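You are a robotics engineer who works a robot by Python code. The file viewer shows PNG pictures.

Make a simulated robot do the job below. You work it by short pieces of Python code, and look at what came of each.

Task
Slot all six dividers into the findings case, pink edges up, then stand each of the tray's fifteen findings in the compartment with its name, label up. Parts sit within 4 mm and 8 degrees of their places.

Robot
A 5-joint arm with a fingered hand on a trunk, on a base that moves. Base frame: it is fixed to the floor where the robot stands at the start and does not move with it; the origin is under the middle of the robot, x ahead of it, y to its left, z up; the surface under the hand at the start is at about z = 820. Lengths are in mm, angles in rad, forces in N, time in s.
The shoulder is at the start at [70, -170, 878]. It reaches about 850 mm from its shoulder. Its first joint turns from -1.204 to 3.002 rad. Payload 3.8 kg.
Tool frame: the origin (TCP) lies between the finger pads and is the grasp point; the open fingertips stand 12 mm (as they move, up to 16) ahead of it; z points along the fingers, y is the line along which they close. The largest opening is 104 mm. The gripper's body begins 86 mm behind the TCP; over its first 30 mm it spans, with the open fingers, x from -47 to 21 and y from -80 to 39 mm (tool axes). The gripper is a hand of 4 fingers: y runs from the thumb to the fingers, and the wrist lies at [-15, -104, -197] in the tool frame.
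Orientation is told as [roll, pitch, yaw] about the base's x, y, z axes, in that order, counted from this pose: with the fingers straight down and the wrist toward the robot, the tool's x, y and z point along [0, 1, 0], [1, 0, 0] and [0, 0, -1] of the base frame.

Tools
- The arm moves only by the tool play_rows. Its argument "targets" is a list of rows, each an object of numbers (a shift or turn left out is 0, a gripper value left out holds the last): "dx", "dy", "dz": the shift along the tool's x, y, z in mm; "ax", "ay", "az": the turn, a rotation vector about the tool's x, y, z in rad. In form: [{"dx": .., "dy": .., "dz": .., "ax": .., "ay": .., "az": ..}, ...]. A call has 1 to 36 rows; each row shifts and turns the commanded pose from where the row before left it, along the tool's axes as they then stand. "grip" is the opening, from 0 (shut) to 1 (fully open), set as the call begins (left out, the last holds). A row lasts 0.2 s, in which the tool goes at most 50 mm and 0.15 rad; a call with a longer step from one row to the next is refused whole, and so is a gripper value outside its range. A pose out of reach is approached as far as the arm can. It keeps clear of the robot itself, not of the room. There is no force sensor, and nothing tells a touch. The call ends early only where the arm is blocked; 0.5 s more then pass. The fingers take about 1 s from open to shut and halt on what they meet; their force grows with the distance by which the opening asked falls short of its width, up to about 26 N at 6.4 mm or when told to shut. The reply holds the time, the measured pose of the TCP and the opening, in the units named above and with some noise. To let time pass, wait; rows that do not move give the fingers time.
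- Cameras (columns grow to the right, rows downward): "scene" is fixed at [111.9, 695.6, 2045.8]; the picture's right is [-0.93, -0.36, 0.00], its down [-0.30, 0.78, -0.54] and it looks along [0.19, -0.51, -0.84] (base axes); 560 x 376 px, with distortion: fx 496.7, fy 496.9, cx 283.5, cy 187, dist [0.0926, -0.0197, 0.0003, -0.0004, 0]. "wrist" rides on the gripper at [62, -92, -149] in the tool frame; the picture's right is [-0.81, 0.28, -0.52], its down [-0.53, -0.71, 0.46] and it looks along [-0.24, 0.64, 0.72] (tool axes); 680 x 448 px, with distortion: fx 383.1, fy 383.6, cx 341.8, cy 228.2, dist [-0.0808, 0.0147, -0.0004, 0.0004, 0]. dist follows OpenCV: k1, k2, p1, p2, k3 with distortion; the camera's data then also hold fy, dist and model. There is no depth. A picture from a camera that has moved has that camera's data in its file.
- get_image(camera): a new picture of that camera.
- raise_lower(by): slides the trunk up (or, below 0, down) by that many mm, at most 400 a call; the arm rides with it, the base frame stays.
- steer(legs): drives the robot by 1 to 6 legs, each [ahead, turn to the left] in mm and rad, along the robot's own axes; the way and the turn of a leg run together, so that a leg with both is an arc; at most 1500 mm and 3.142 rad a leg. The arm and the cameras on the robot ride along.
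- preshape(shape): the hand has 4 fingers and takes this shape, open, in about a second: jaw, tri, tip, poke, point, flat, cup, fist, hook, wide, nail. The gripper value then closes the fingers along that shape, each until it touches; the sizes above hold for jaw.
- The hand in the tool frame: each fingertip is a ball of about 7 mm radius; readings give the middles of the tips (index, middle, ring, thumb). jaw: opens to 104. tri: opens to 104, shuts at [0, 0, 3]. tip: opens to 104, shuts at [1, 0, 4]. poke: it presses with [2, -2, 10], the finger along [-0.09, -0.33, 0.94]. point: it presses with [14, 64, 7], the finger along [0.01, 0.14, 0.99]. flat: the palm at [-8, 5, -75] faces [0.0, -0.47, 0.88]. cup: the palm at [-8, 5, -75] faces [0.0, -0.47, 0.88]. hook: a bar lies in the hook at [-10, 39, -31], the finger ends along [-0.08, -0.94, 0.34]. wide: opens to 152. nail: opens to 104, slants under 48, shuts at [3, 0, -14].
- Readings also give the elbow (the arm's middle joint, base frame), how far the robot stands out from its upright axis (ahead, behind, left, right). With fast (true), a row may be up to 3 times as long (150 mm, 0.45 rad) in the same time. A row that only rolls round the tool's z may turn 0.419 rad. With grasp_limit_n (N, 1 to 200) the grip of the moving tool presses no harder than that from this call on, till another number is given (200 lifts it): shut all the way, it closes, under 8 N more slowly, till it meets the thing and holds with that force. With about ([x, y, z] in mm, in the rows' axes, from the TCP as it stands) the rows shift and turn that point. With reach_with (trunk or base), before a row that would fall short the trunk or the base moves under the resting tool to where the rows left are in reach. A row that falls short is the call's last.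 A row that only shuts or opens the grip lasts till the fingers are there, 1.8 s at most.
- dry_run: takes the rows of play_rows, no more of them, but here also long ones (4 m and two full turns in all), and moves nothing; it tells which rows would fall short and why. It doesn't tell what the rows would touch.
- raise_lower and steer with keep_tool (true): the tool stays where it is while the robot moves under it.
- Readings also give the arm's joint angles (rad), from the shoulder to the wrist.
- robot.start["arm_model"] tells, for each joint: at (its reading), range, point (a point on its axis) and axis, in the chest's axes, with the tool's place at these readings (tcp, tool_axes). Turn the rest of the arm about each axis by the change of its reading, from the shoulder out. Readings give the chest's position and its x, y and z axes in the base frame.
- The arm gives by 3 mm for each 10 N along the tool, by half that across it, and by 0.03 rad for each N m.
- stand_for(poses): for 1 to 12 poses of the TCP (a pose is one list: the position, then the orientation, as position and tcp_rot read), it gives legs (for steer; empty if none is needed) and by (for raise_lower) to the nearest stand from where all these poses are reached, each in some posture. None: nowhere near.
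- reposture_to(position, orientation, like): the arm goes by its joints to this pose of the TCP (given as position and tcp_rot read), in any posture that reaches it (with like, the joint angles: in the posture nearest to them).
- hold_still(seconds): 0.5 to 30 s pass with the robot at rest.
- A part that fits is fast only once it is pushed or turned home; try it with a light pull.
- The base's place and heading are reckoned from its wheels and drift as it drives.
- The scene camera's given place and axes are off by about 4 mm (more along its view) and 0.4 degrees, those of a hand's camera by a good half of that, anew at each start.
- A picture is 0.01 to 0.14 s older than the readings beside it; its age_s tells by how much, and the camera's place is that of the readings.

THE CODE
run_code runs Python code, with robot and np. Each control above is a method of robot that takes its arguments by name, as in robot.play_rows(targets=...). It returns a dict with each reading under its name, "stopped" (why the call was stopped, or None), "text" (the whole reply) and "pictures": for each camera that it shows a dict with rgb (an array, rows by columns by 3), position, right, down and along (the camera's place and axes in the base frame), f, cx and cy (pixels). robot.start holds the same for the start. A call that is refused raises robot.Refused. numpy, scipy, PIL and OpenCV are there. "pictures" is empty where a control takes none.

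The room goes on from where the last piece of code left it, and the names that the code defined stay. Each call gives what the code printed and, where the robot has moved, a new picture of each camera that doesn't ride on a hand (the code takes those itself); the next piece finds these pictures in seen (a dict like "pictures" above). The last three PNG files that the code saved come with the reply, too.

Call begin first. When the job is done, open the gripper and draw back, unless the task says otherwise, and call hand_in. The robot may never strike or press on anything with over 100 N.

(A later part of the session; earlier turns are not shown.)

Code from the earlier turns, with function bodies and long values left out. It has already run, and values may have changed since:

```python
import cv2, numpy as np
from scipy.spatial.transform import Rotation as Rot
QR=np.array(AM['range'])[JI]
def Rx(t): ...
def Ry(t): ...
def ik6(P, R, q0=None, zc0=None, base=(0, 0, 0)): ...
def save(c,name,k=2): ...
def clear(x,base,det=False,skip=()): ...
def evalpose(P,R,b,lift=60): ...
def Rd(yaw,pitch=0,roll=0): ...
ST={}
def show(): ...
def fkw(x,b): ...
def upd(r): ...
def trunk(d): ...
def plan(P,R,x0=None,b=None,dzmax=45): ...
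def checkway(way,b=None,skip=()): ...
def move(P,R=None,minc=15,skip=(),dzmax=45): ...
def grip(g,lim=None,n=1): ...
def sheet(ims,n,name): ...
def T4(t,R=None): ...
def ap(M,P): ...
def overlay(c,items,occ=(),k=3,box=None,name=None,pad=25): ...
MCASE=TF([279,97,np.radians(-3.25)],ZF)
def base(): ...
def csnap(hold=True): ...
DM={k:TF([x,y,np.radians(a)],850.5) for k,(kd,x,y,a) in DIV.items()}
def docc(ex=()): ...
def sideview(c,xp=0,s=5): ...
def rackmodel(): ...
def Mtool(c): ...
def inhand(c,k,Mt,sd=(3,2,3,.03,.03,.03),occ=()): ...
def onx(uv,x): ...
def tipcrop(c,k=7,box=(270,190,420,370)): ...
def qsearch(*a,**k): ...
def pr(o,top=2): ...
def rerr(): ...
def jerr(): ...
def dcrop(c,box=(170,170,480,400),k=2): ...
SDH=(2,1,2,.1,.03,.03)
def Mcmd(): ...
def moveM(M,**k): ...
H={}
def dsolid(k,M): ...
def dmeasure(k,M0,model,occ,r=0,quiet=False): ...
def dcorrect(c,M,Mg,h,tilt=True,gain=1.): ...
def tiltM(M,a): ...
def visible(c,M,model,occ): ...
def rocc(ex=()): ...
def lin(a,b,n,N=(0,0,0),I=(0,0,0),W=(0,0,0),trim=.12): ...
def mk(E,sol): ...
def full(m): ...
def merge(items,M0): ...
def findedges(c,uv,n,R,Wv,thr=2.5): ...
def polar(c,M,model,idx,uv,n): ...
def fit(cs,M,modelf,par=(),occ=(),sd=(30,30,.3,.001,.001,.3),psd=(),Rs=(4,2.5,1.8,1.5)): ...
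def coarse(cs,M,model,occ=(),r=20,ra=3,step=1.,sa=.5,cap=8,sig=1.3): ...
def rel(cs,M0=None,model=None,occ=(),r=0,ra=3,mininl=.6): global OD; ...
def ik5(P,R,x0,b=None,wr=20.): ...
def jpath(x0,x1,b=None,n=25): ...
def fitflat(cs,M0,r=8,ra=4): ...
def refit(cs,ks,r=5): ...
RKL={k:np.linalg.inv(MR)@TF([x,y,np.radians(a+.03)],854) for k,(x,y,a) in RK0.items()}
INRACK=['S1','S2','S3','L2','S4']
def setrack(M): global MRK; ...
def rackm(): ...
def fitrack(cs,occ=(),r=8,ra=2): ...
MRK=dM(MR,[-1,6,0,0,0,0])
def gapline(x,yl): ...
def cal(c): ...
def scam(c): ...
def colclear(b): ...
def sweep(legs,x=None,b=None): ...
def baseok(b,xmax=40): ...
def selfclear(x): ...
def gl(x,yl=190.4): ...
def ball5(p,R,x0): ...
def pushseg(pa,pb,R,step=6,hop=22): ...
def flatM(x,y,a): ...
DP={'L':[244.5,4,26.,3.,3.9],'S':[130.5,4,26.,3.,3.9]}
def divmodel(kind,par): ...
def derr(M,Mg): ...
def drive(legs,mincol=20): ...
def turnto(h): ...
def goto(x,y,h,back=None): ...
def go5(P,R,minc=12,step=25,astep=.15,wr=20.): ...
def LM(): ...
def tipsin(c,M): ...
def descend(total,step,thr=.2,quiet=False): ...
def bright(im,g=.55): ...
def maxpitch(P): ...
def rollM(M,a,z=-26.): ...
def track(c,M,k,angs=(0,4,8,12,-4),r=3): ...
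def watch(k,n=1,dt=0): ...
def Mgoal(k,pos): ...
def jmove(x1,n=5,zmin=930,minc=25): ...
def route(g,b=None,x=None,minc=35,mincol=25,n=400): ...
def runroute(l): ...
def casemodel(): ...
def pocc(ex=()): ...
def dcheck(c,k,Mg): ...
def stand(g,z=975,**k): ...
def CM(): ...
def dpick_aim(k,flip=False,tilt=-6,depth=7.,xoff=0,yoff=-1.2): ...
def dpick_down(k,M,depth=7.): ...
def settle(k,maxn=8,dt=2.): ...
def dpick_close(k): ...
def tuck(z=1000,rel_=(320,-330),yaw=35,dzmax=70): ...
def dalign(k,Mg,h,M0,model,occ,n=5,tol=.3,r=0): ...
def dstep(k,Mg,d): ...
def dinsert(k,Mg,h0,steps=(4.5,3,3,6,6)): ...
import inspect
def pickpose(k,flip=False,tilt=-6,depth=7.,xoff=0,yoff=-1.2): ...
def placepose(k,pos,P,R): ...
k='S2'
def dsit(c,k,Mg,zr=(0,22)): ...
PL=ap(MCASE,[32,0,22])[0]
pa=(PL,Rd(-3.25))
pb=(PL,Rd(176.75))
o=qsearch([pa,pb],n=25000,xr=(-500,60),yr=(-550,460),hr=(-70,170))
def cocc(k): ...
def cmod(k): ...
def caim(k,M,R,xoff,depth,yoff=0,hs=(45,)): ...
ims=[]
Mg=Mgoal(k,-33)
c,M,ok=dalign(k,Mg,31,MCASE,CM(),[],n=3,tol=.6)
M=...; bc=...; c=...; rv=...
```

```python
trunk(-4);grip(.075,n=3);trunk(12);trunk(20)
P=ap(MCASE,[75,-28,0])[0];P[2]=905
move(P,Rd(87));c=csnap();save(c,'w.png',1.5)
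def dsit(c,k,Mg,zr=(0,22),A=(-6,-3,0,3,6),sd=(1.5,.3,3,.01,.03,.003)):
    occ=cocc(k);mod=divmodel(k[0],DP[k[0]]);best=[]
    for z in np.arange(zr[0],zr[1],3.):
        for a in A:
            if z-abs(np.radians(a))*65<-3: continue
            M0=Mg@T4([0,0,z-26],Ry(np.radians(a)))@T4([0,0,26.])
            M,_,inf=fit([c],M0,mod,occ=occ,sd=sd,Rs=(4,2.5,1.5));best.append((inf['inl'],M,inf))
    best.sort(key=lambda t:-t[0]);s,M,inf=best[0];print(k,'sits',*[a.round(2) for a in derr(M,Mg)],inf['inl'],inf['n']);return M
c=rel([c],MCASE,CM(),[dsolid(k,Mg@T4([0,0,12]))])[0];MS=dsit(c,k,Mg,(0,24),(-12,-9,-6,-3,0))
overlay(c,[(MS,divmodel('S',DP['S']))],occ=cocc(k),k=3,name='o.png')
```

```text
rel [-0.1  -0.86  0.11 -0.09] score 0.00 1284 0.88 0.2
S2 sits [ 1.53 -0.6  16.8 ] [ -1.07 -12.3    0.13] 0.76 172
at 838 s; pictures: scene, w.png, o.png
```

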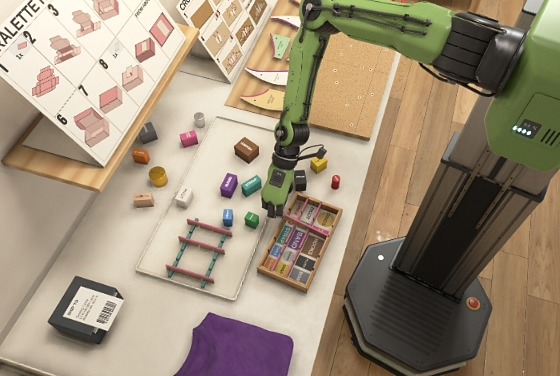

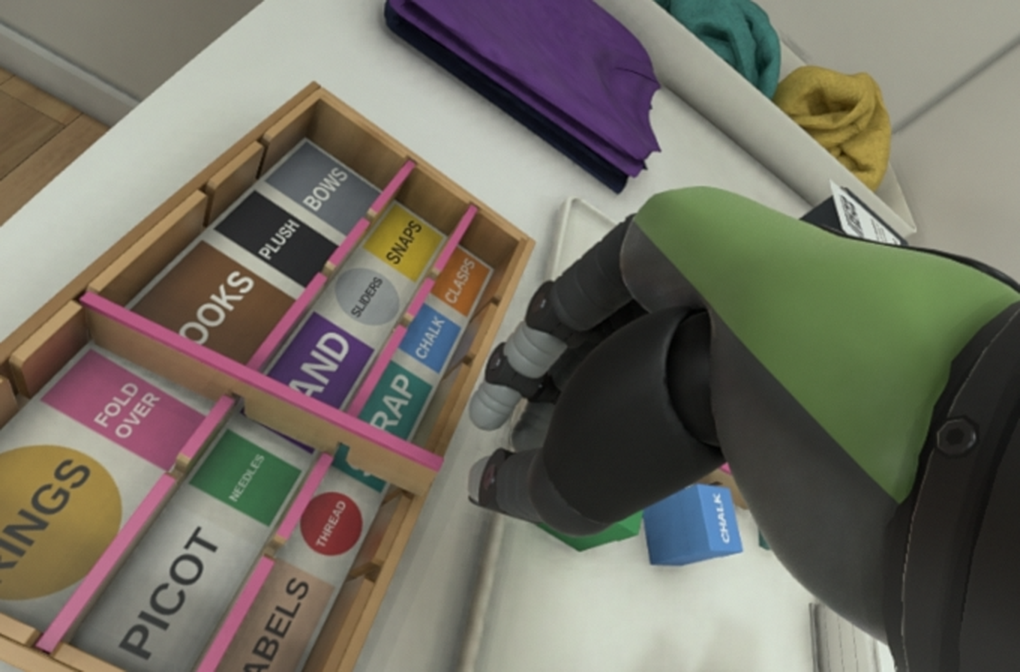

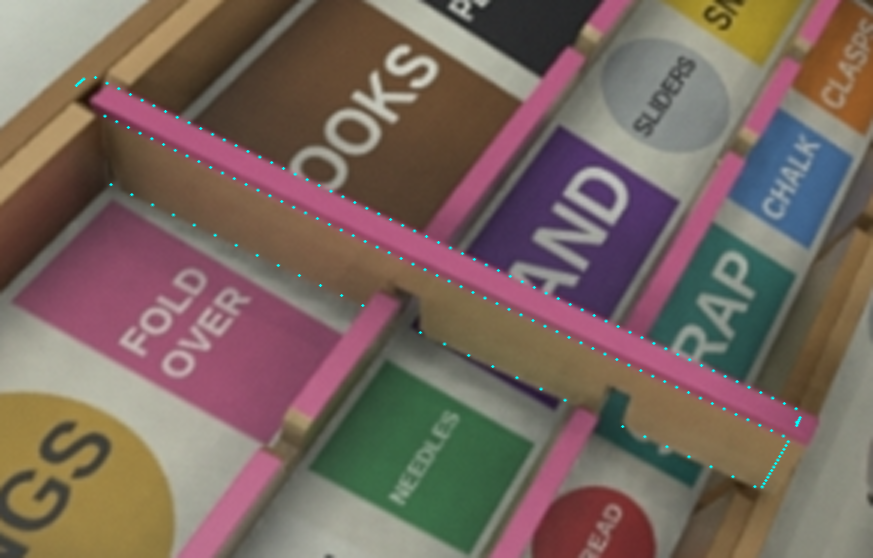

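```python
MS,_,inf=fit([c],T4(MCASE[:3,:3]@[3,0,0])@MS,divmodel('S',DP['S']),occ=cocc(k),sd=(3,.3,3,.01,.03,.003),Rs=(4,2.5,1.5));print(derr(MS,Mg),inf)
xo=8-ap(np.linalg.inv(MCASE)@MS,[0,0,0])[0,0];print(xo)
c=caim('S2',MS,Rd(86.75),xo,11,hs=());print(tipsin(c,MCASE))
trunk(-13);descend(9,4.5,thr=.45);c=rel([csnap()],MCASE,cmod(k),[dsolid(k,MS)])[0];print(tipsin(c,MS)[[0,1,3]],tipsin(c,MCASE)[[0,1,3]])
overlay(c,[(MS,divmodel('S',DP['S']))],occ=cocc(k),k=3,name='o.png')
```

```text
(array([ 4.95 , -0.797, 17.657]), array([ -1.457, -12.308,   0.118])) {'n': 178, 'inl': 0.88, 'med': 0.14, 'sd': array([0.202, 0.184, 0.363, 0.004, 0.006, 0.003])}
8.592224990102636
rel [ 0.33  0.1   1.06 -0.11] score 0.00 817 0.89 0.21
 aim [-2.14  0.55  0.  ] [[1.8, 10.9, 11.5], [19.5, 10.8, 7.7], [11.0, -11.7, 9.6]]
rel [ 0.04 -0.26  1.18 -0.01] score 0.00 798 0.89 0.23
 aim [-0.08  0.24  0.  ] [[-0.3, 11.1, 12.1], [17.4, 11.0, 8.3], [8.8, -11.5, 10.2]]
[[ -3.5 -21.8  54.5]
 [ 14.6 -21.8  54.6]
 [ 30.7 -40.5 113.5]
 [  5.9 -44.4  55.1]]
  z 869.5 dz 0.2 [0. 0. 0.]
  z 865.0 dz 1.6 [0.24 0.1  0.  ]
rel [-0.2   0.4   0.79  0.1 ] score 0.00 737 0.84 0.19
[[ -4.5  11.5  -9. ]
 [ 12.3  12.4 -12.3]
 [  3.4 -10.4 -10.8]] [[ -3.1 -21.9  33. ]
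 [ 14.  -21.   33.4]
 [  5.  -43.8  33.5]]
at 845 s; pictures: scene, o.png
```

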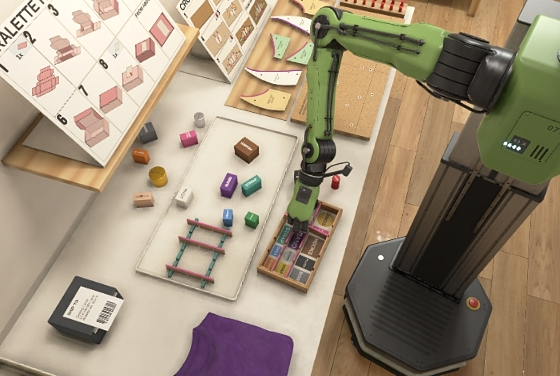

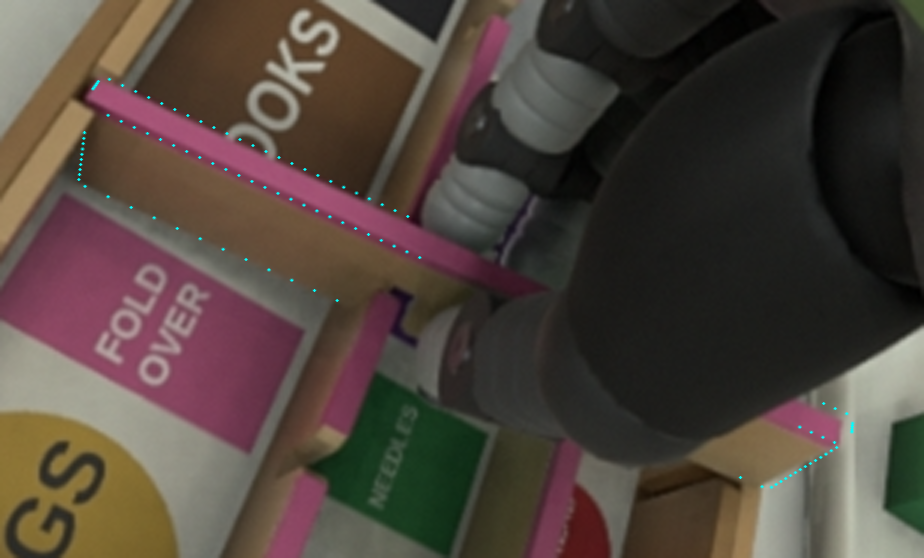

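```python
MS,_,inf=fit([c],MS,divmodel('S',DP['S']),occ=cocc(k),sd=(1,.3,2,.01,.02,.003),Rs=(4,2.5,1.5));print(derr(MS,Mg),inf)
H['Mt']=np.linalg.inv(Mtool(c))@MS;grip(.02,lim=5,n=3);upd(robot.hold_still(seconds=2));c,M=watch(k);trunk(3);c,M=settle(k)
for d in (6,10,20): trunk(d);c,M=watch(k)
c,M=watch(k,2,1.5)
overlay(c,[(M,divmodel('S',DP['S']))],k=3,box=(140,160,540,448),name='o.png');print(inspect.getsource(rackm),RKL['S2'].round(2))
```

```text
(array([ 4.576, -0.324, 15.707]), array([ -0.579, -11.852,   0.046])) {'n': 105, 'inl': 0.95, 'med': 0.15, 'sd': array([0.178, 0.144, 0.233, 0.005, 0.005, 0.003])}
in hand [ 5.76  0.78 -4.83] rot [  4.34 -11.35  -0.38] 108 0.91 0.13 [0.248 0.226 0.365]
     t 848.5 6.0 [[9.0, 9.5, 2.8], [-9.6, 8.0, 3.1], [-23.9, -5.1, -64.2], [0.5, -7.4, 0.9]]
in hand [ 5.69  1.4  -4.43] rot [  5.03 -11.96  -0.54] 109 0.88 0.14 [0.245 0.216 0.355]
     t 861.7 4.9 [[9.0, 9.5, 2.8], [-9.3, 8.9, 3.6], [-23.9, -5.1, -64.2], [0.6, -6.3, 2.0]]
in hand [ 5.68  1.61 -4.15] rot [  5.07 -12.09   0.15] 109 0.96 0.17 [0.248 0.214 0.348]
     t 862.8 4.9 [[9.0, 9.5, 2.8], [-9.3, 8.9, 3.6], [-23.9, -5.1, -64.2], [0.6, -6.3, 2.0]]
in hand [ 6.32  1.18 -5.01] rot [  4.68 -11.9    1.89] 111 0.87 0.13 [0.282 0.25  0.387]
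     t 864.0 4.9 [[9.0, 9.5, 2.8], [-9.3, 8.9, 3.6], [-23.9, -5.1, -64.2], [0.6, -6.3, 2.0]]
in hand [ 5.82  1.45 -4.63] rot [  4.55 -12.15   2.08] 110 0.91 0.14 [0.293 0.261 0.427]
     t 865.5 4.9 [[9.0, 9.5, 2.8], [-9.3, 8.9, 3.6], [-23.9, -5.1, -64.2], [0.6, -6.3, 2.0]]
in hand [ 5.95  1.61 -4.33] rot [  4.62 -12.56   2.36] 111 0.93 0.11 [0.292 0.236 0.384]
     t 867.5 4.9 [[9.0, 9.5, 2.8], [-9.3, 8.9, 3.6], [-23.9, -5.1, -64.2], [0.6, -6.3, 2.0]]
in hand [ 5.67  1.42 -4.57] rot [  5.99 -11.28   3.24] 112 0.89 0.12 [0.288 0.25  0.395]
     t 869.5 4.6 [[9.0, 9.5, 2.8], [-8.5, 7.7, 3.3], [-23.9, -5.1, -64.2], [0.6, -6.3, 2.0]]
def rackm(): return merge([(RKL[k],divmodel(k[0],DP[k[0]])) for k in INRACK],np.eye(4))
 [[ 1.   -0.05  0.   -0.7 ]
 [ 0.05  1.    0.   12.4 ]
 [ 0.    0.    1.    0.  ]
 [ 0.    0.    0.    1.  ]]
at 870 s; pictures: scene, o.png
```

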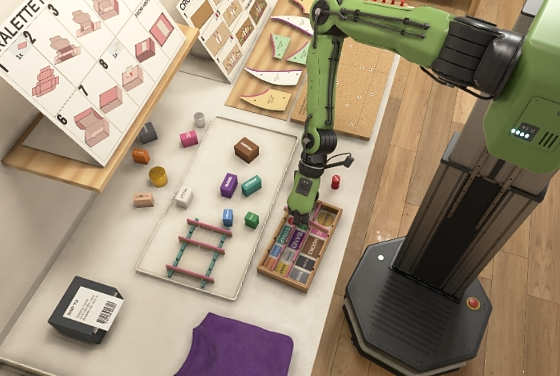

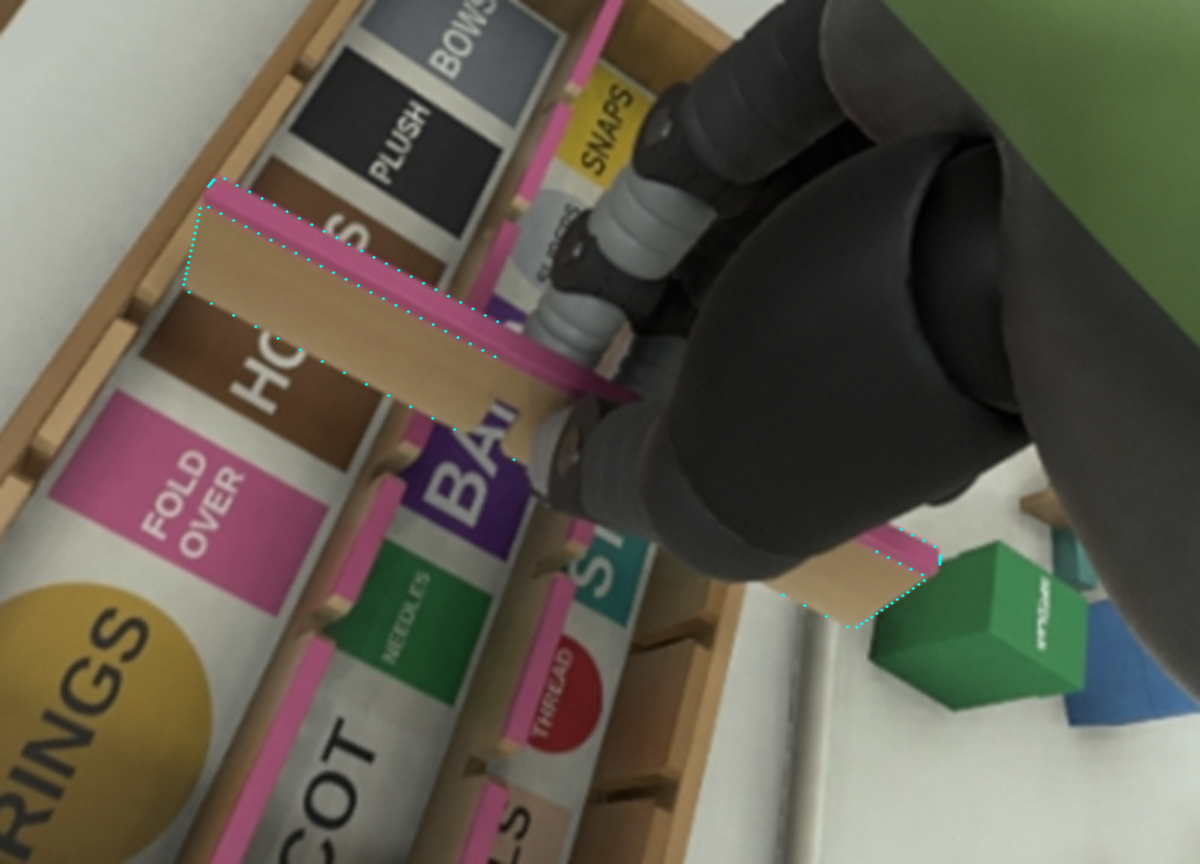

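```python
trunk(25);Mg=MRK@RKL['S2']
moveM(T4([0,0,62])@Mg@np.linalg.inv(H['Mt']),dzmax=60);c,M=dmeasure(k,MRK,rackm(),[],r=5);print(derr(M,Mg))
moveM(T4([0,0,22])@Mg@np.linalg.inv(H['Mt']))
c,M,ok=dalign(k,Mg,12,MRK,rackm(),[],n=4,tol=1.);print(ok)
overlay(c,[(M,divmodel('S',DP['S'])),(MRK,rackm())],occ=[dsolid(k,M)],k=3,name='o.png');show()
```

```text
Traceback (most recent call last):
  File "code121", line 2, in <module>
    moveM(T4([0,0,62])@Mg@np.linalg.inv(H['Mt']),dzmax=60);c,M=dmeasure(k,MRK,rackm(),[],r=5);print(derr(M,Mg))
    ~~~~~^^^^^^^^^^^^^^^^^^^^^^^^^^^^^^^^^^^^^^^^^^^^^^^^^
  File "code43", line 3, in moveM
    def moveM(M,**k): move(M[:3,3],M[:3,:3],**k)
                      ~~~~^^^^^^^^^^^^^^^^^^^^^^
  File "code14", line 59, in move
    if c<minc: raise RuntimeError('clearance %.0f'%c)
               ^^^^^^^^^^^^^^^^^^^^^^^^^^^^^^^^^^^^^^
RuntimeError: clearance 11
at 871 s; pictures: scene
```

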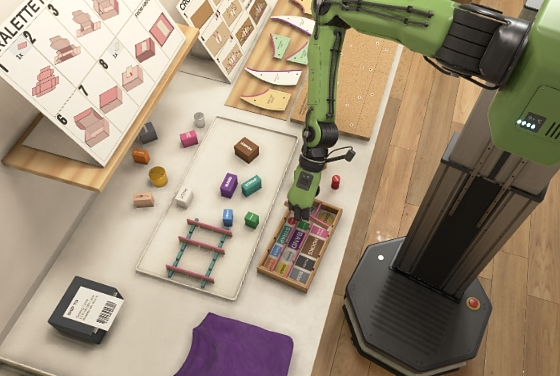

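```python
for a in (0,-3,-6,-9):
    for h in (62,40,20,5):
        T=T4([0,0,h])@Mg@T4([0,0,0],Ry(np.radians(a)))@np.linalg.inv(H['Mt'])
        try:
            way=plan(T[:3,3],T[:3,:3],dzmax=25);d=clear(way[-1],base(),det=True);kk=min(d,key=d.get);print(a,h,np.round(checkway(way),0),kk,round(d[kk]),way[-1].round(2))
        except Exception as e: print(a,h,e)
```

```text
0 62 [ 20. 911.] shelf 37 [  -0.75    1.86    0.97    0.94    1.81 1145.12]
0 40 [ 32. 890.] shelf 54 [  -0.75    1.86    0.97    0.94    1.81 1123.12]
0 20 [ 46. 870.] shelf 71 [  -0.75    1.86    0.97    0.94    1.81 1103.12]
0 5 [ 58. 856.] shelf 84 [  -0.75    1.86    0.97    0.94    1.81 1088.12]
-3 62 [ 28. 911.] shelf 42 [  -0.77    1.85    1.02    0.85    1.75 1167.62]
-3 40 [ 40. 890.] shelf 57 [  -0.77    1.85    1.02    0.85    1.75 1145.62]
-3 20 [ 53. 871.] shelf 73 [  -0.77    1.85    1.02    0.85    1.75 1125.62]
-3 5 [ 64. 856.] shelf 86 [  -0.77    1.85    1.02    0.85    1.75 1110.62]
-6 62 [ 37. 911.] shelf 48 [  -0.78    1.84    1.07    0.76    1.7  1186.6 ]
-6 40 [ 48. 890.] shelf 62 [  -0.78    1.84    1.07    0.76    1.7  1164.6 ]
-6 20 [ 60. 871.] shelf 77 [  -0.78    1.84    1.07    0.76    1.7  1144.6 ]
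-6 5 [ 71. 856.] shelf 89 [  -0.78    1.84    1.07    0.76    1.7  1129.6 ]
-9 62 [ 46. 912.] shelf 54 [  -0.79    1.82    1.12    0.67    1.65 1202.82]
-9 40 [ 56. 890.] shelf 67 [  -0.79    1.82    1.12    0.67    1.65 1180.82]
-9 20 [ 67. 871.] shelf 81 [  -0.79    1.82    1.12    0.67    1.65 1160.82]
-9 5 [ 77. 857.] shelf 93 [  -0.79    1.82    1.12    0.67    1.65 1145.82]
at 871 s; pictures: none, as the robot has not moved
```

```python
moveM(T4([0,0,53])@Mg@np.linalg.inv(H['Mt']),dzmax=25);c,M=dmeasure(k,MRK,rackm(),[],r=5);print(derr(M,Mg))
moveM(T4([0,0,22])@Mg@np.linalg.inv(H['Mt']))
c,M,ok=dalign(k,Mg,12,MRK,rackm(),[],n=4,tol=1.);print(ok)
overlay(c,[(M,divmodel('S',DP['S'])),(MRK,rackm())],occ=[dsolid(k,M)],k=3,name='o.png');show()
```

```text
in hand [ 5.88  1.92 -4.  ] rot [  5.05 -12.85   4.13] 112 1.0 0.07 [0.309 0.186 0.229]
rel [-1.08 -0.62  0.24  0.12] score 0.90 268 0.88 0.13
(array([ 0.495,  1.384, 52.417]), array([ 0.871, -1.448, -1.397]))
in hand [ 6.01  1.93 -3.94] rot [  4.88 -13.11   4.3 ] 112 1.0 0.08 [0.308 0.172 0.218]
rel [ 1.11 -0.02  0.05 -0.07] score 0.00 313 0.78 0.22
 err [-0.5   0.3  22.04] rot [ 0.11 -0.27 -0.27] worst y 0.60 open 4.8
in hand [ 5.93  2.09 -3.78] rot [  5.9  -13.03   4.4 ] 113 0.99 0.14 [0.326 0.175 0.219]
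rel [-0.7   0.36  0.11 -0.05] score 0.00 322 0.68 0.25
 err [ 0.18 -0.35 12.45] rot [-0.88 -0.12  0.33] worst y 0.74 open 4.8
True
tcp [525.632 237.385 861.1  ] rpy [ 12.8  -5.4 100.3] open 4.8 base [-126.3 -131.    81.5] q [  -0.747    1.897    0.902    1.051    1.841 1073.   ] t 901.9
at 902 s; pictures: scene, o.png
```

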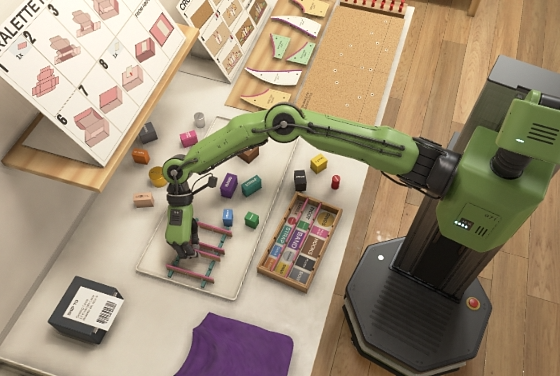

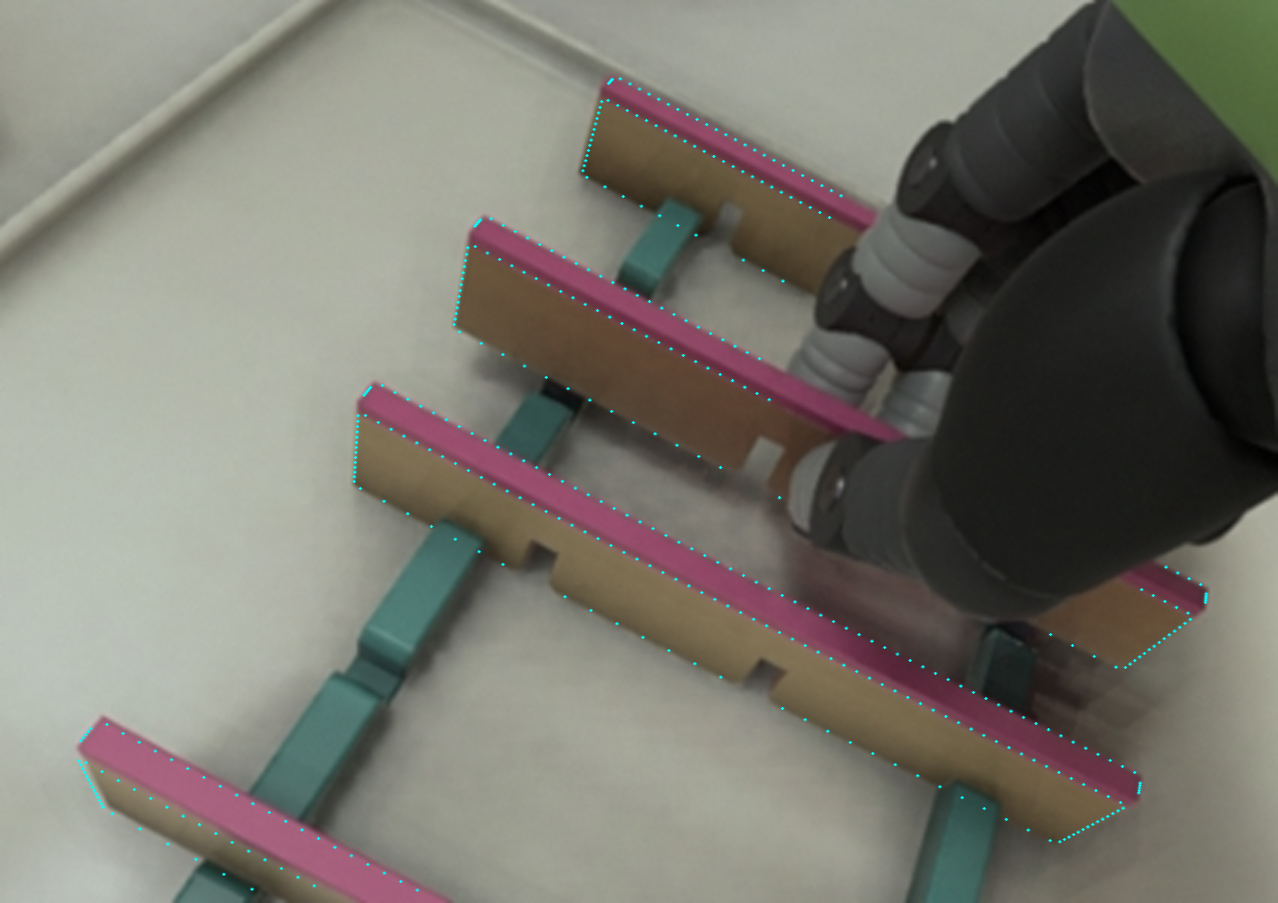

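```python
def rstep(k,Mg,d):
    trunk(-d);c=csnap();H['Mt'],M=inhand(c,k,H['Mt'],SDH);c=rel([c],MRK,rackm(),[dsolid(k,M)],mininl=.4)[0];M=Mtool(c)@H['Mt'];bc,rv=derr(M,Mg);print('  => err',bc.round(2),'rot',rv.round(2),'hand',rerr().round(2));return c,M,bc,rv
h=12.4
for d in (4,3,3,2.4):
    c,M,bc,rv=rstep(k,Mg,d);h-=d
    if bc[2]-h>2 or abs(rv[1])>2: print('blocked');break
overlay(c,[(M,divmodel('S',DP['S'])),(MRK,rackm())],occ=[dsolid(k,M)],k=3,name='o.png')
```

```text
in hand [ 6.    2.04 -3.81] rot [  5.53 -13.15   4.43] 113 0.97 0.11 [0.315 0.17  0.214]
rel [ 0.15 -0.21 -0.76  0.  ] score 0.00 327 0.69 0.3
  => err [ 0.5  -1.01  9.19] rot [-0.72 -0.22  0.28] hand [-0.03 -0.14  0.11]
in hand [ 6.04  2.04 -3.81] rot [  5.21 -13.29   4.71] 112 0.99 0.1 [0.311 0.169 0.212]
rel [-0.01  0.35 -0.4  -0.17] score 0.00 324 0.74 0.35
  => err [ 0.15 -0.59  5.36] rot [-0.31 -0.25  0.09] hand [ 0.04 -0.19  0.1 ]
in hand [ 6.1   2.06 -3.82] rot [  5.41 -13.4    4.75] 113 0.94 0.11 [0.314 0.171 0.214]
rel [ 0.2  -0.35  0.01 -0.05] score 0.00 322 0.79 0.29
  => err [-0.75 -0.01  2.12] rot [-0.5  -0.31  0.12] hand [ 0.03 -0.13  0.16]
in hand [ 6.21  2.13 -4.07] rot [  5.26 -13.3    4.76] 112 0.98 0.11 [0.314 0.168 0.21 ]
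rel [ 0.1  -0.19 -0.56  0.06] score 0.00 318 0.79 0.27
  => err [-0.51 -0.12  0.55] rot [-0.33 -0.26  0.09] hand [ 0.05 -0.3   0.03]
at 907 s; pictures: scene, o.png
```

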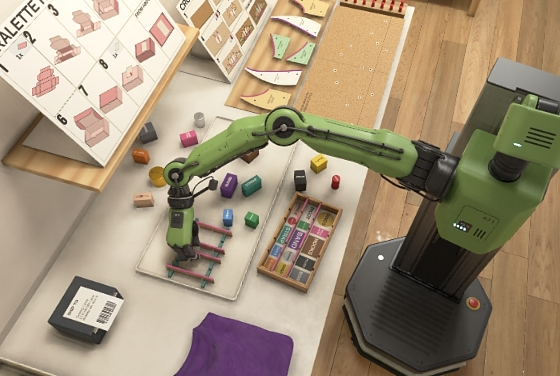

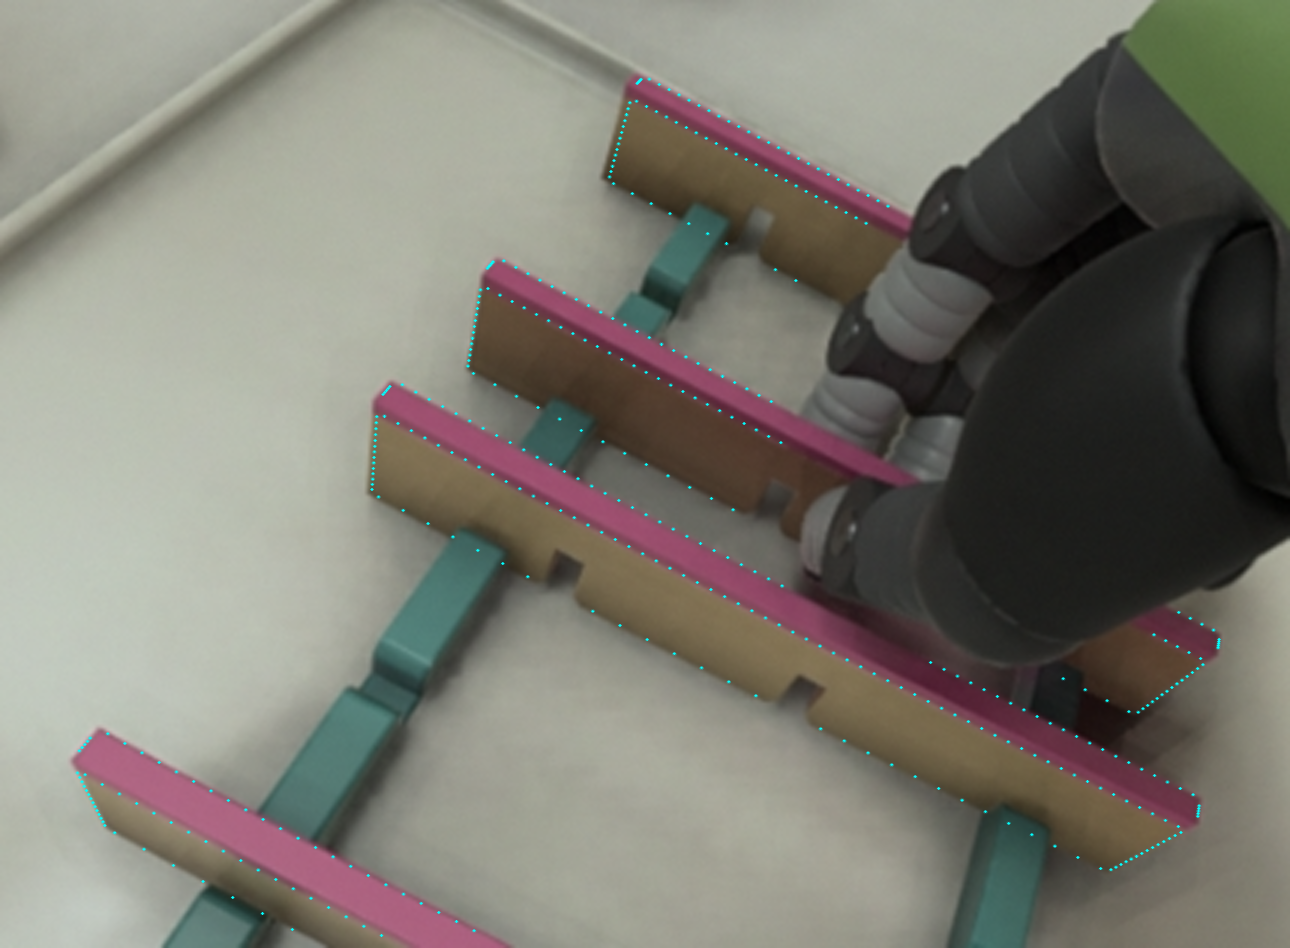

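```python
grip(.075,n=3);trunk(15);trunk(25);INRACK.append('S2');DM['S2']=Mg
c=csnap();overlay(c,[(MRK,rackm())],k=2,name='o.png')
def pathinfo(x0,x1,b,n=11):
    for t in np.linspace(0,1,n):
        x=x0+(x1-x0)*t;P,R=fkw(x,b);print('   %.1f'%t,P.round(0),'tilt %.0f'%np.degrees(np.arccos(-R[2,2])),'x_z %.2f y_z %.2f'%(R[2,0],R[2,1]),'yaw %.0f'%np.degrees(np.arctan2(R[1,1],R[0,1])),'c %.0f sc %.0f'%(clear(x,b),selfclear(x)))
for s,b_,es in o[:3]:
    print(np.round([b_[0],b_[1],np.degrees(b_[2])]),colclear(np.array(b_)));x0=es[0][1].copy();x1=es[1][1].copy();x0[5]+=60;x1[5]=x0[5];pathinfo(x0,x1,b_)
```

```text
[ -46. -413.  110.] 45.34250828267437
   0.0 [311.  95. 910.] tilt 0 x_z 0.00 y_z 0.00 yaw -3 c 182 sc 118
   0.1 [377. 112. 918.] tilt 6 x_z 0.05 y_z 0.10 yaw 10 c 178 sc 138
   0.2 [427. 130. 937.] tilt 12 x_z 0.04 y_z 0.20 yaw 25 c 184 sc 156
   0.3 [460. 148. 962.] tilt 16 x_z -0.02 y_z 0.28 yaw 42 c 175 sc 172
   0.4 [474. 165. 987.] tilt 19 x_z -0.12 y_z 0.31 yaw 62 c 158 sc 185
   0.5 [ 469.  178. 1010.] tilt 21 x_z -0.22 y_z 0.29 yaw 82 c 163 sc 194
   0.6 [ 450.  183. 1026.] tilt 22 x_z -0.29 y_z 0.22 yaw 101 c 172 sc 201
   0.7 [ 420.  178. 1036.] tilt 20 x_z -0.31 y_z 0.13 yaw 121 c 165 sc 205
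   0.8 [ 384.  161. 1042.] tilt 15 x_z -0.26 y_z 0.03 yaw 140 c 168 sc 205
   0.9 [ 346.  133. 1046.] tilt 9 x_z -0.15 y_z -0.02 yaw 159 c 178 sc 202
   1.0 [ 311.   95. 1053.] tilt 0 x_z 0.00 y_z -0.00 yaw 177 c 193 sc 196
[ -93. -401.  108.] 95.69683181508856
   0.0 [311.  95. 910.] tilt 0 x_z 0.00 y_z 0.00 yaw -3 c 182 sc 119
   0.1 [381. 105. 924.] tilt 6 x_z 0.04 y_z 0.10 yaw 10 c 184 sc 139
   0.2 [435. 118. 949.] tilt 12 x_z 0.02 y_z 0.20 yaw 25 c 196 sc 157
   0.3 [470. 133. 980.] tilt 16 x_z -0.04 y_z 0.28 yaw 43 c 157 sc 172
   0.4 [ 486.  149. 1012.] tilt 20 x_z -0.14 y_z 0.31 yaw 62 c 138 sc 185
   0.5 [ 482.  161. 1040.] tilt 22 x_z -0.24 y_z 0.28 yaw 82 c 144 sc 194
   0.6 [ 462.  168. 1061.] tilt 22 x_z -0.31 y_z 0.20 yaw 102 c 164 sc 201
   0.7 [ 430.  166. 1076.] tilt 20 x_z -0.33 y_z 0.10 yaw 121 c 168 sc 205
   0.8 [ 392.  153. 1085.] tilt 16 x_z -0.27 y_z 0.01 yaw 140 c 172 sc 205
   0.9 [ 351.  129. 1092.] tilt 9 x_z -0.16 y_z -0.03 yaw 159 c 183 sc 202
   1.0 [ 311.   95. 1101.] tilt 0 x_z 0.00 y_z -0.00 yaw 177 c 204 sc 196
[ -70. -450.  108.] 74.38161334199467
   0.0 [311.  95. 910.] tilt 0 x_z 0.00 y_z 0.00 yaw -3 c 182 sc 123
   0.1 [388. 108. 918.] tilt 8 x_z 0.06 y_z 0.12 yaw 9 c 175 sc 144
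   0.2 [448. 124. 942.] tilt 15 x_z 0.06 y_z 0.25 yaw 23 c 180 sc 162
   0.3 [487. 141. 973.] tilt 21 x_z -0.01 y_z 0.36 yaw 40 c 149 sc 177
   0.4 [ 504.  158. 1006.] tilt 25 x_z -0.12 y_z 0.41 yaw 60 c 125 sc 189
   0.5 [ 499.  173. 1035.] tilt 27 x_z -0.24 y_z 0.39 yaw 81 c 130 sc 198
   0.6 [ 476.  180. 1057.] tilt 27 x_z -0.33 y_z 0.31 yaw 102 c 152 sc 203
   0.7 [ 440.  177. 1069.] tilt 24 x_z -0.36 y_z 0.20 yaw 121 c 151 sc 205
   0.8 [ 397.  162. 1076.] tilt 19 x_z -0.31 y_z 0.08 yaw 140 c 162 sc 204
   0.9 [ 352.  133. 1080.] tilt 11 x_z -0.18 y_z 0.00 yaw 159 c 178 sc 198
   1.0 [ 311.   95. 1086.] tilt 0 x_z 0.00 y_z -0.00 yaw 177 c 203 sc 191
at 910 s; pictures: scene, o.png
```

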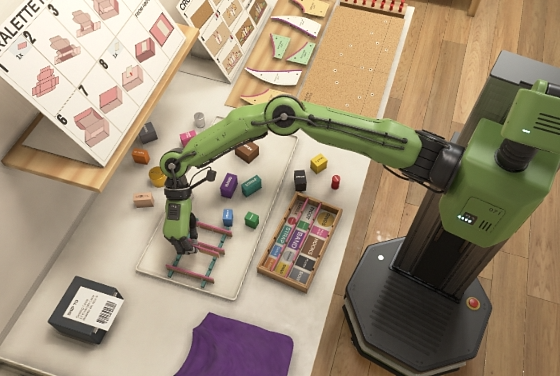

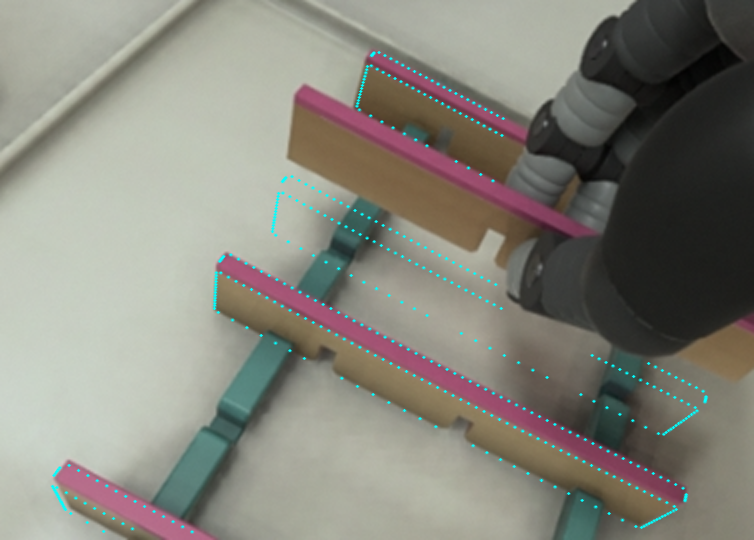

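```python
INRACK.remove('S2');DM.pop('S2');print(ST['opening'],ST['fingertips']);c,M=watch(k);print(derr(M,Mg));overlay(c,[(M,divmodel('S',DP['S']))],k=3,name='o.png')
```

```text
6.8 [[9.3, 10.6, 2.9], [-7.9, 9.5, 3.2], [-23.9, -5.1, -64.2], [0.0, -8.3, 2.5]]
in hand [ 6.31  2.07 -4.06] rot [  5.14 -14.59   4.76] 109 1.0 0.07 [0.322 0.162 0.208]
     t 910.8 6.8 [[9.3, 10.6, 2.9], [-7.9, 9.5, 3.2], [-23.9, -5.1, -64.2], [0.0, -8.3, 2.5]]
(array([ 0.363,  0.663, 39.763]), array([-0.106, -1.589,  0.064]))
at 911 s; pictures: scene, o.png
```

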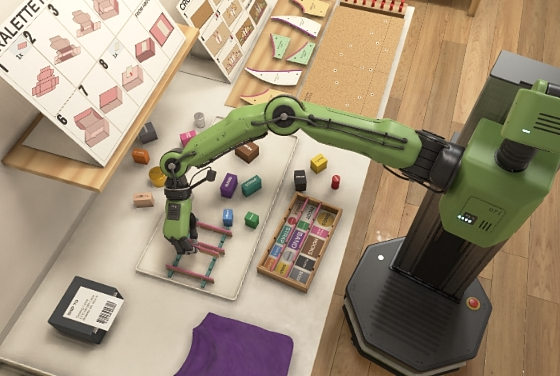

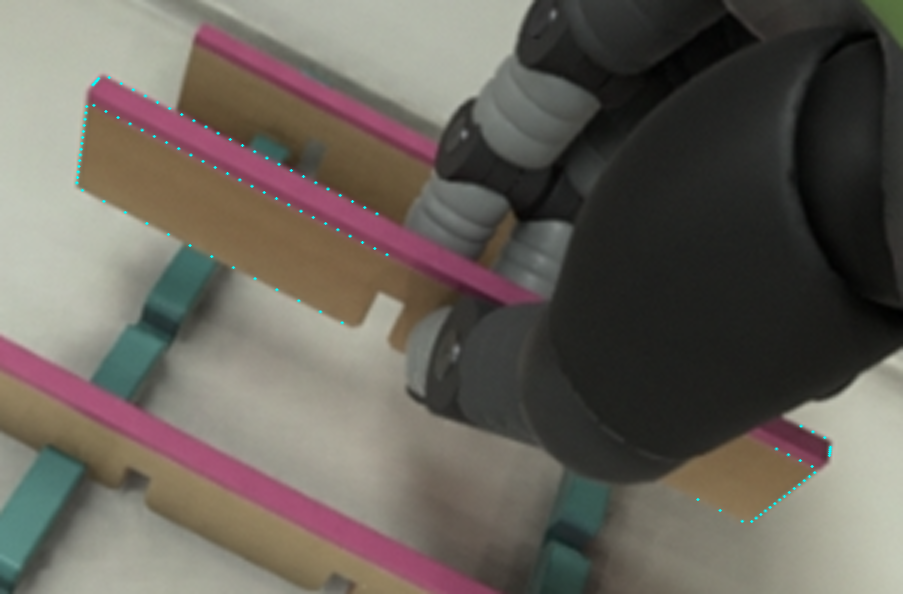

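```python
trunk(-26);h=14
for d in (4,4,3,2.7):
    c,M,bc,rv=rstep(k,Mg,d);h-=d
    if bc[2]-h>2.5 or abs(rv[1])>3: print('blocked');break
else:
    grip(.125,n=4);print(ST['opening'],ST['fingertips']);trunk(6);c,M=watch(k)
overlay(c,[(Mg,divmodel('S',DP['S'])),(MRK,rackm())],k=3,name='o.png')
```

```text
in hand [ 6.35  2.17 -3.86] rot [  5.71 -14.75   4.95] 109 0.96 0.13 [0.33  0.161 0.201]
rel [-0.5   0.23 -0.45  0.01] score 0.00 321 0.72 0.29
  => err [ 0.04 -0.33 10.23] rot [-0.74 -1.65 -0.1 ] hand [ 0.02 -0.07  0.17]
in hand [ 6.45  2.17 -3.88] rot [  5.59 -14.9    5.06] 109 0.96 0.16 [0.335 0.159 0.197]
rel [ 0.38  0.25 -0.3  -0.01] score 0.00 320 0.77 0.35
  => err [ 0.32 -0.47  5.8 ] rot [-0.68 -1.93 -0.31] hand [-0.01 -0.25  0.04]
in hand [ 6.47  2.07 -3.69] rot [  5.22 -15.71   4.65] 110 0.96 0.13 [0.328 0.158 0.197]
rel [-0.26 -0.27 -0.52 -0.07] score 0.00 317 0.76 0.28
  => err [ 0.43 -0.67  2.76] rot [-0.24 -2.59  0.11] hand [ 0.03 -0.13  0.11]
in hand [ 6.44  2.18 -4.3 ] rot [  5.44 -13.64   5.16] 109 0.98 0.11 [0.323 0.167 0.206]
rel [ 0.3  -0.07 -0.81  0.13] score 0.00 316 0.76 0.3
  => err [-0.2  -0.07  0.68] rot [-0.55 -0.59 -0.29] hand [-0.07 -0.26  0.21]
12.5 [[9.6, 13.4, 3.2], [-8.3, 14.6, 3.4], [-24.8, -7.3, -55.6], [-0.5, -13.5, 2.8]]
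in hand [5.   1.57 1.6 ] rot [  5.36 -13.24   5.01] 116 0.94 0.09 [0.33  0.17  0.219]
     t 919.1 13.2 [[9.6, 13.4, 3.2], [-8.3, 14.6, 3.4], [-24.8, -7.3, -55.6], [-0.8, -15.2, 2.9]]
at 919 s; pictures: scene, o.png
```

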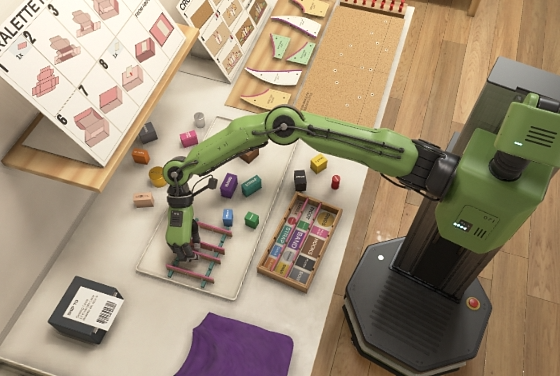

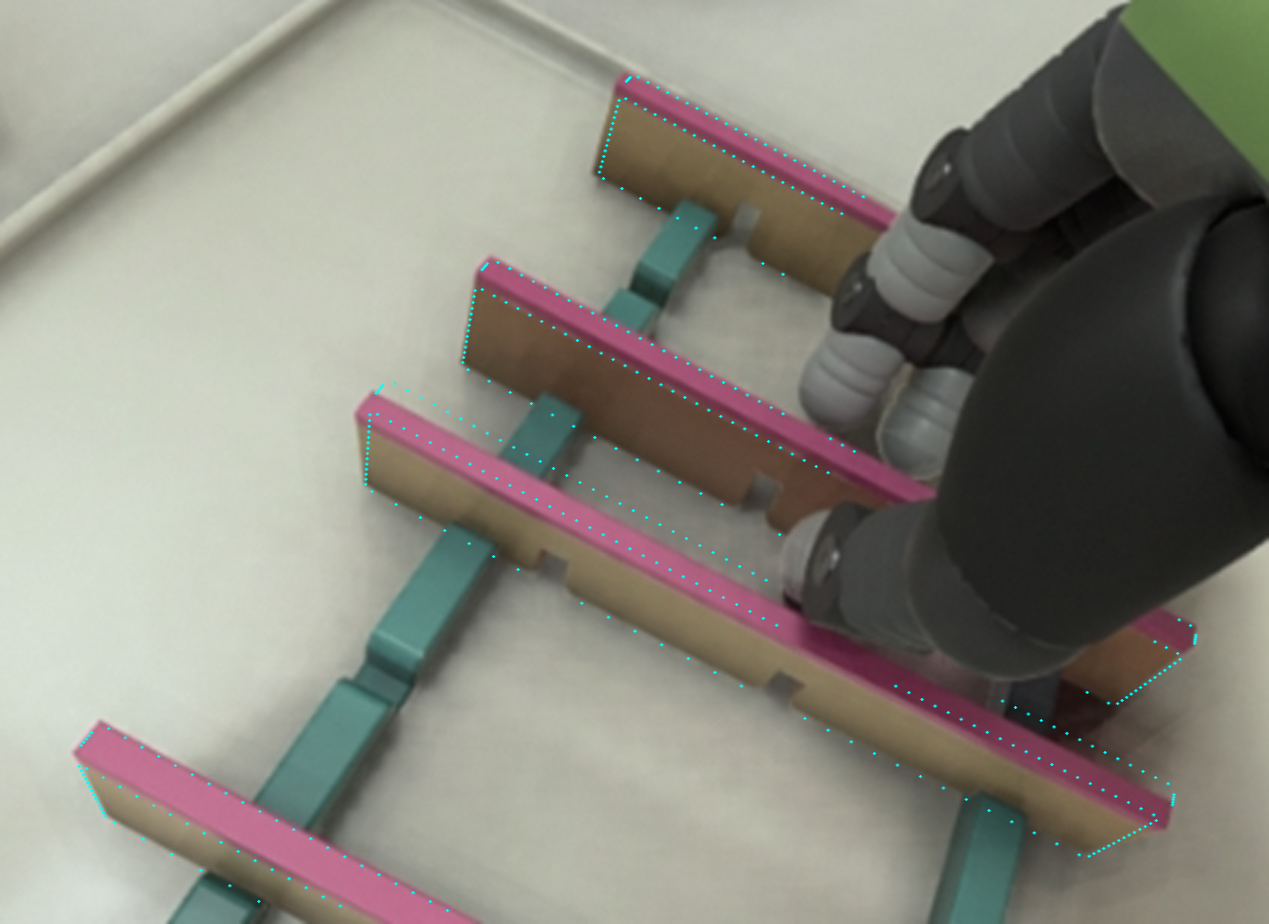

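```python
trunk(10);trunk(25);INRACK.append('S2');DM['S2']=Mg
move(np.array([520,225,915.]),Rd(93),dzmax=40);c=csnap()
def refit_rack(cs):
    for kk in INRACK:
        best=None
        for roll in (-8,0,8):
            M0=DM[kk]@T4([0,0,-26.])@T4([0,0,0],Rx(np.radians(roll)))@T4([0,0,26.])
            M,_,inf=fit(cs,M0,divmodel(kk[0],DP[kk[0]]),occ=docc([kk]),sd=(3,2,.4,.1,.003,.01),Rs=(4,3,2,1.5))
            if best is None or inf['inl']>best[1]['inl']: best=(M,inf)
        M,inf=best;print(kk,*[a.round(1) for a in derr(M,DM[kk])],inf['inl'],inf['n'])
        if inf['inl']>.6 and inf['n']>40: DM[kk]=M;RKL[kk]=np.linalg.inv(MRK)@M
refit_rack([c]);overlay(c,[(MRK,rackm())],k=3,name='o.png')
g=(-70,-405,109)
for P,R in (pa,pb):
    e=evalpose(P,R,(g[0],g[1],np.radians(g[2])));print(e[1].round(2),np.round(e[2:5],2),np.round(e[5],1))
print(colclear(np.array([g[0],g[1],np.radians(g[2])])),[(kk,v) for kk,v in ST.items() if 'out' in kk or 'stand' in kk])
```

```text
S1 [ 1.1 -0.5 -0.1] [ 0.2 -0.4  0.7] 0.98 104
S3 [ 0.1 -0.4  0.3] [ 0.4 -0.3  0.3] 0.99 199
S4 [ 0.3  0.3 -0. ] [-0.4  0.  -0. ] 0.91 88
S2 [-0.   0.7 -0.3] [-3.  -0.2 -0.1] 0.7 122
[   0.02    0.61    1.32   -1.57    1.87 1398.67] [  0.44 121.98 118.49] [ 1.3 14.9  6. ]
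[  -1.09    1.87    1.17    1.02    0.83 1229.47] [  0.07 121.98 196.56] [1.1 5.2 4.4]
70.3530096462899 [('stands out', [503.0, 272.0, 309.0, 673.0]), ('out of reach, approached as far as the arm can', "row 1 (row 1: the arm can't take that pose from this posture; short by 10.0 mm and 0.0 rad)"), ("joints allow a turn about the tool's z of", [0.0, 0.0])]
at 931 s; pictures: scene, o.png
```

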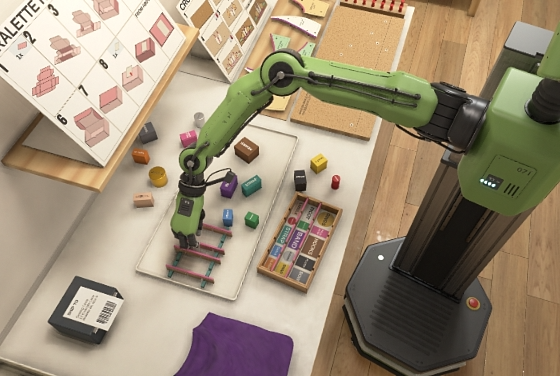

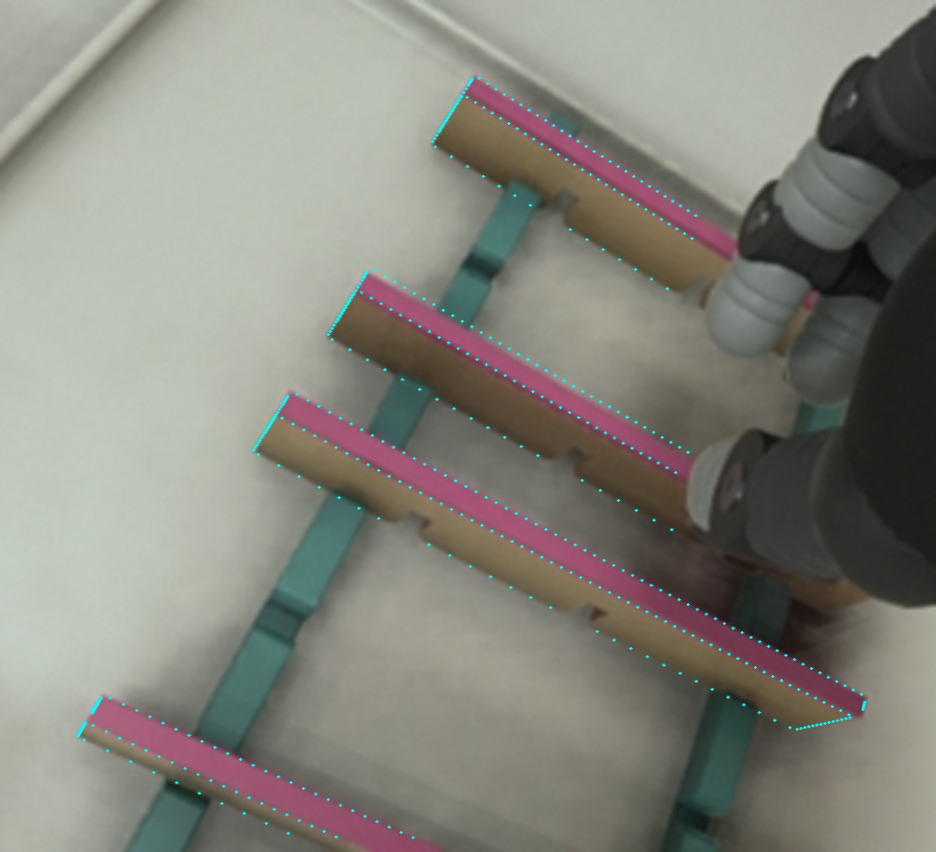

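```python
DM['S2']=Mg;RKL['S2']=np.linalg.inv(MRK)@Mg
def robust(P,R,b,x,h=45,da=4,dp=10):
    """worst joint margin / trunk margin over perturbations"""
    mj=1e9;mz=1e9
    for i in range(3):
        for s in (1,-1):
            for kind in (0,1):
                if kind==1 and i==2: continue
                R2=Rot.from_rotvec(np.eye(3)[i]*s*np.radians(da)).as_matrix()@R if kind==0 else R
                P2=np.array(P)+(np.eye(3)[i]*s*dp if kind else 0)
                y,e=ik6(P2,R2,x[:5],x[5],b)
                if e>.3: return -1,-1
                mj=min(mj,(y[:5]-QR[:,0]).min(),(QR[:,1]-y[:5]).min());mz=min(mz,1487-h-y[5])
    return mj,mz
pa=(PL,Rd(-3.25,-5));pb=(PL,Rd(176.75,-4))
o=qsearch([pb,pa],n=6000,xr=(-200,40),yr=(-520,-280),hr=(88,125));print(len(o))
res=[]
for s,b_,es in o[:150]:
    r1=robust(*pb,b_,es[0][1],da=1.5);r2=robust(*pa,b_,es[1][1]);res.append((min(r1[0],r2[0])*4+min(r2[1],40)/100,b_,es,r1,r2))
res.sort(key=lambda t:-t[0])
for s,b_,es,r1,r2 in res[:8]: print(np.round([b_[0],b_[1],np.degrees(b_[2])]),round(colclear(np.array(b_))),es[0][1].round(2),es[1][1].round(2),np.round(r1,2),np.round(r2,2),np.round(es[1][5],1))
```

```text
600
[ -76. -465.  113.] 71 [  -0.99    1.86    0.89    1.34    0.94 1148.33] [   0.13    0.71    1.29   -1.69    1.84 1336.99] [  0.14 276.28] [ 0.13 47.57] [ 1.7 15.3  5.6]
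[ -66. -455.  114.] 59 [  -1.01    1.83    0.97    1.25    0.91 1175.85] [   0.09    0.7     1.33   -1.7     1.87 1345.31] [  0.13 251.55] [ 0.12 39.45] [ 1.6 15.   5.5]
[ -74. -454.  113.] 68 [  -1.01    1.83    0.94    1.29    0.91 1168.53] [   0.09    0.7     1.3    -1.67    1.86 1348.99] [  0.13 258.2 ] [ 0.15 36.92] [ 1.5 14.7  5.4]
[ -69. -447.  113.] 63 [  -1.01    1.82    0.98    1.24    0.89 1181.83] [   0.07    0.69    1.34   -1.7     1.88 1348.04] [  0.12 246.16] [ 0.13 37.05] [ 1.5 14.8  5.5]
[ -81. -446.  112.] 76 [  -1.01    1.83    0.94    1.29    0.89 1171.43] [   0.07    0.7     1.31   -1.66    1.86 1351.89] [  0.12 255.67] [ 0.16 34.52] [ 1.5 14.5  5.4]
[ -59. -483.  117.] 46 [  -0.99    1.81    0.85    1.34    0.95 1156.74] [   0.14    0.7     1.14   -1.6     1.89 1366.1 ] [  0.14 268.19] [ 0.22 24.6 ] [ 1.4 13.8  5.3]
[ -95. -439.  109.] 96 [  -1.      1.88    0.94    1.32    0.9  1152.89] [   0.09    0.71    1.39   -1.73    1.81 1324.23] [  0.13 272.69] [ 0.09 58.14] [ 1.7 15.7  5.8]
[ -71. -440.  112.] 67 [  -1.02    1.84    1.01    1.23    0.89 1183.48] [   0.06    0.7     1.39   -1.73    1.87 1339.06] [  0.12 244.77] [ 0.09 44.52] [ 1.6 15.2  5.6]
at 931 s; pictures: none, as the robot has not moved
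```

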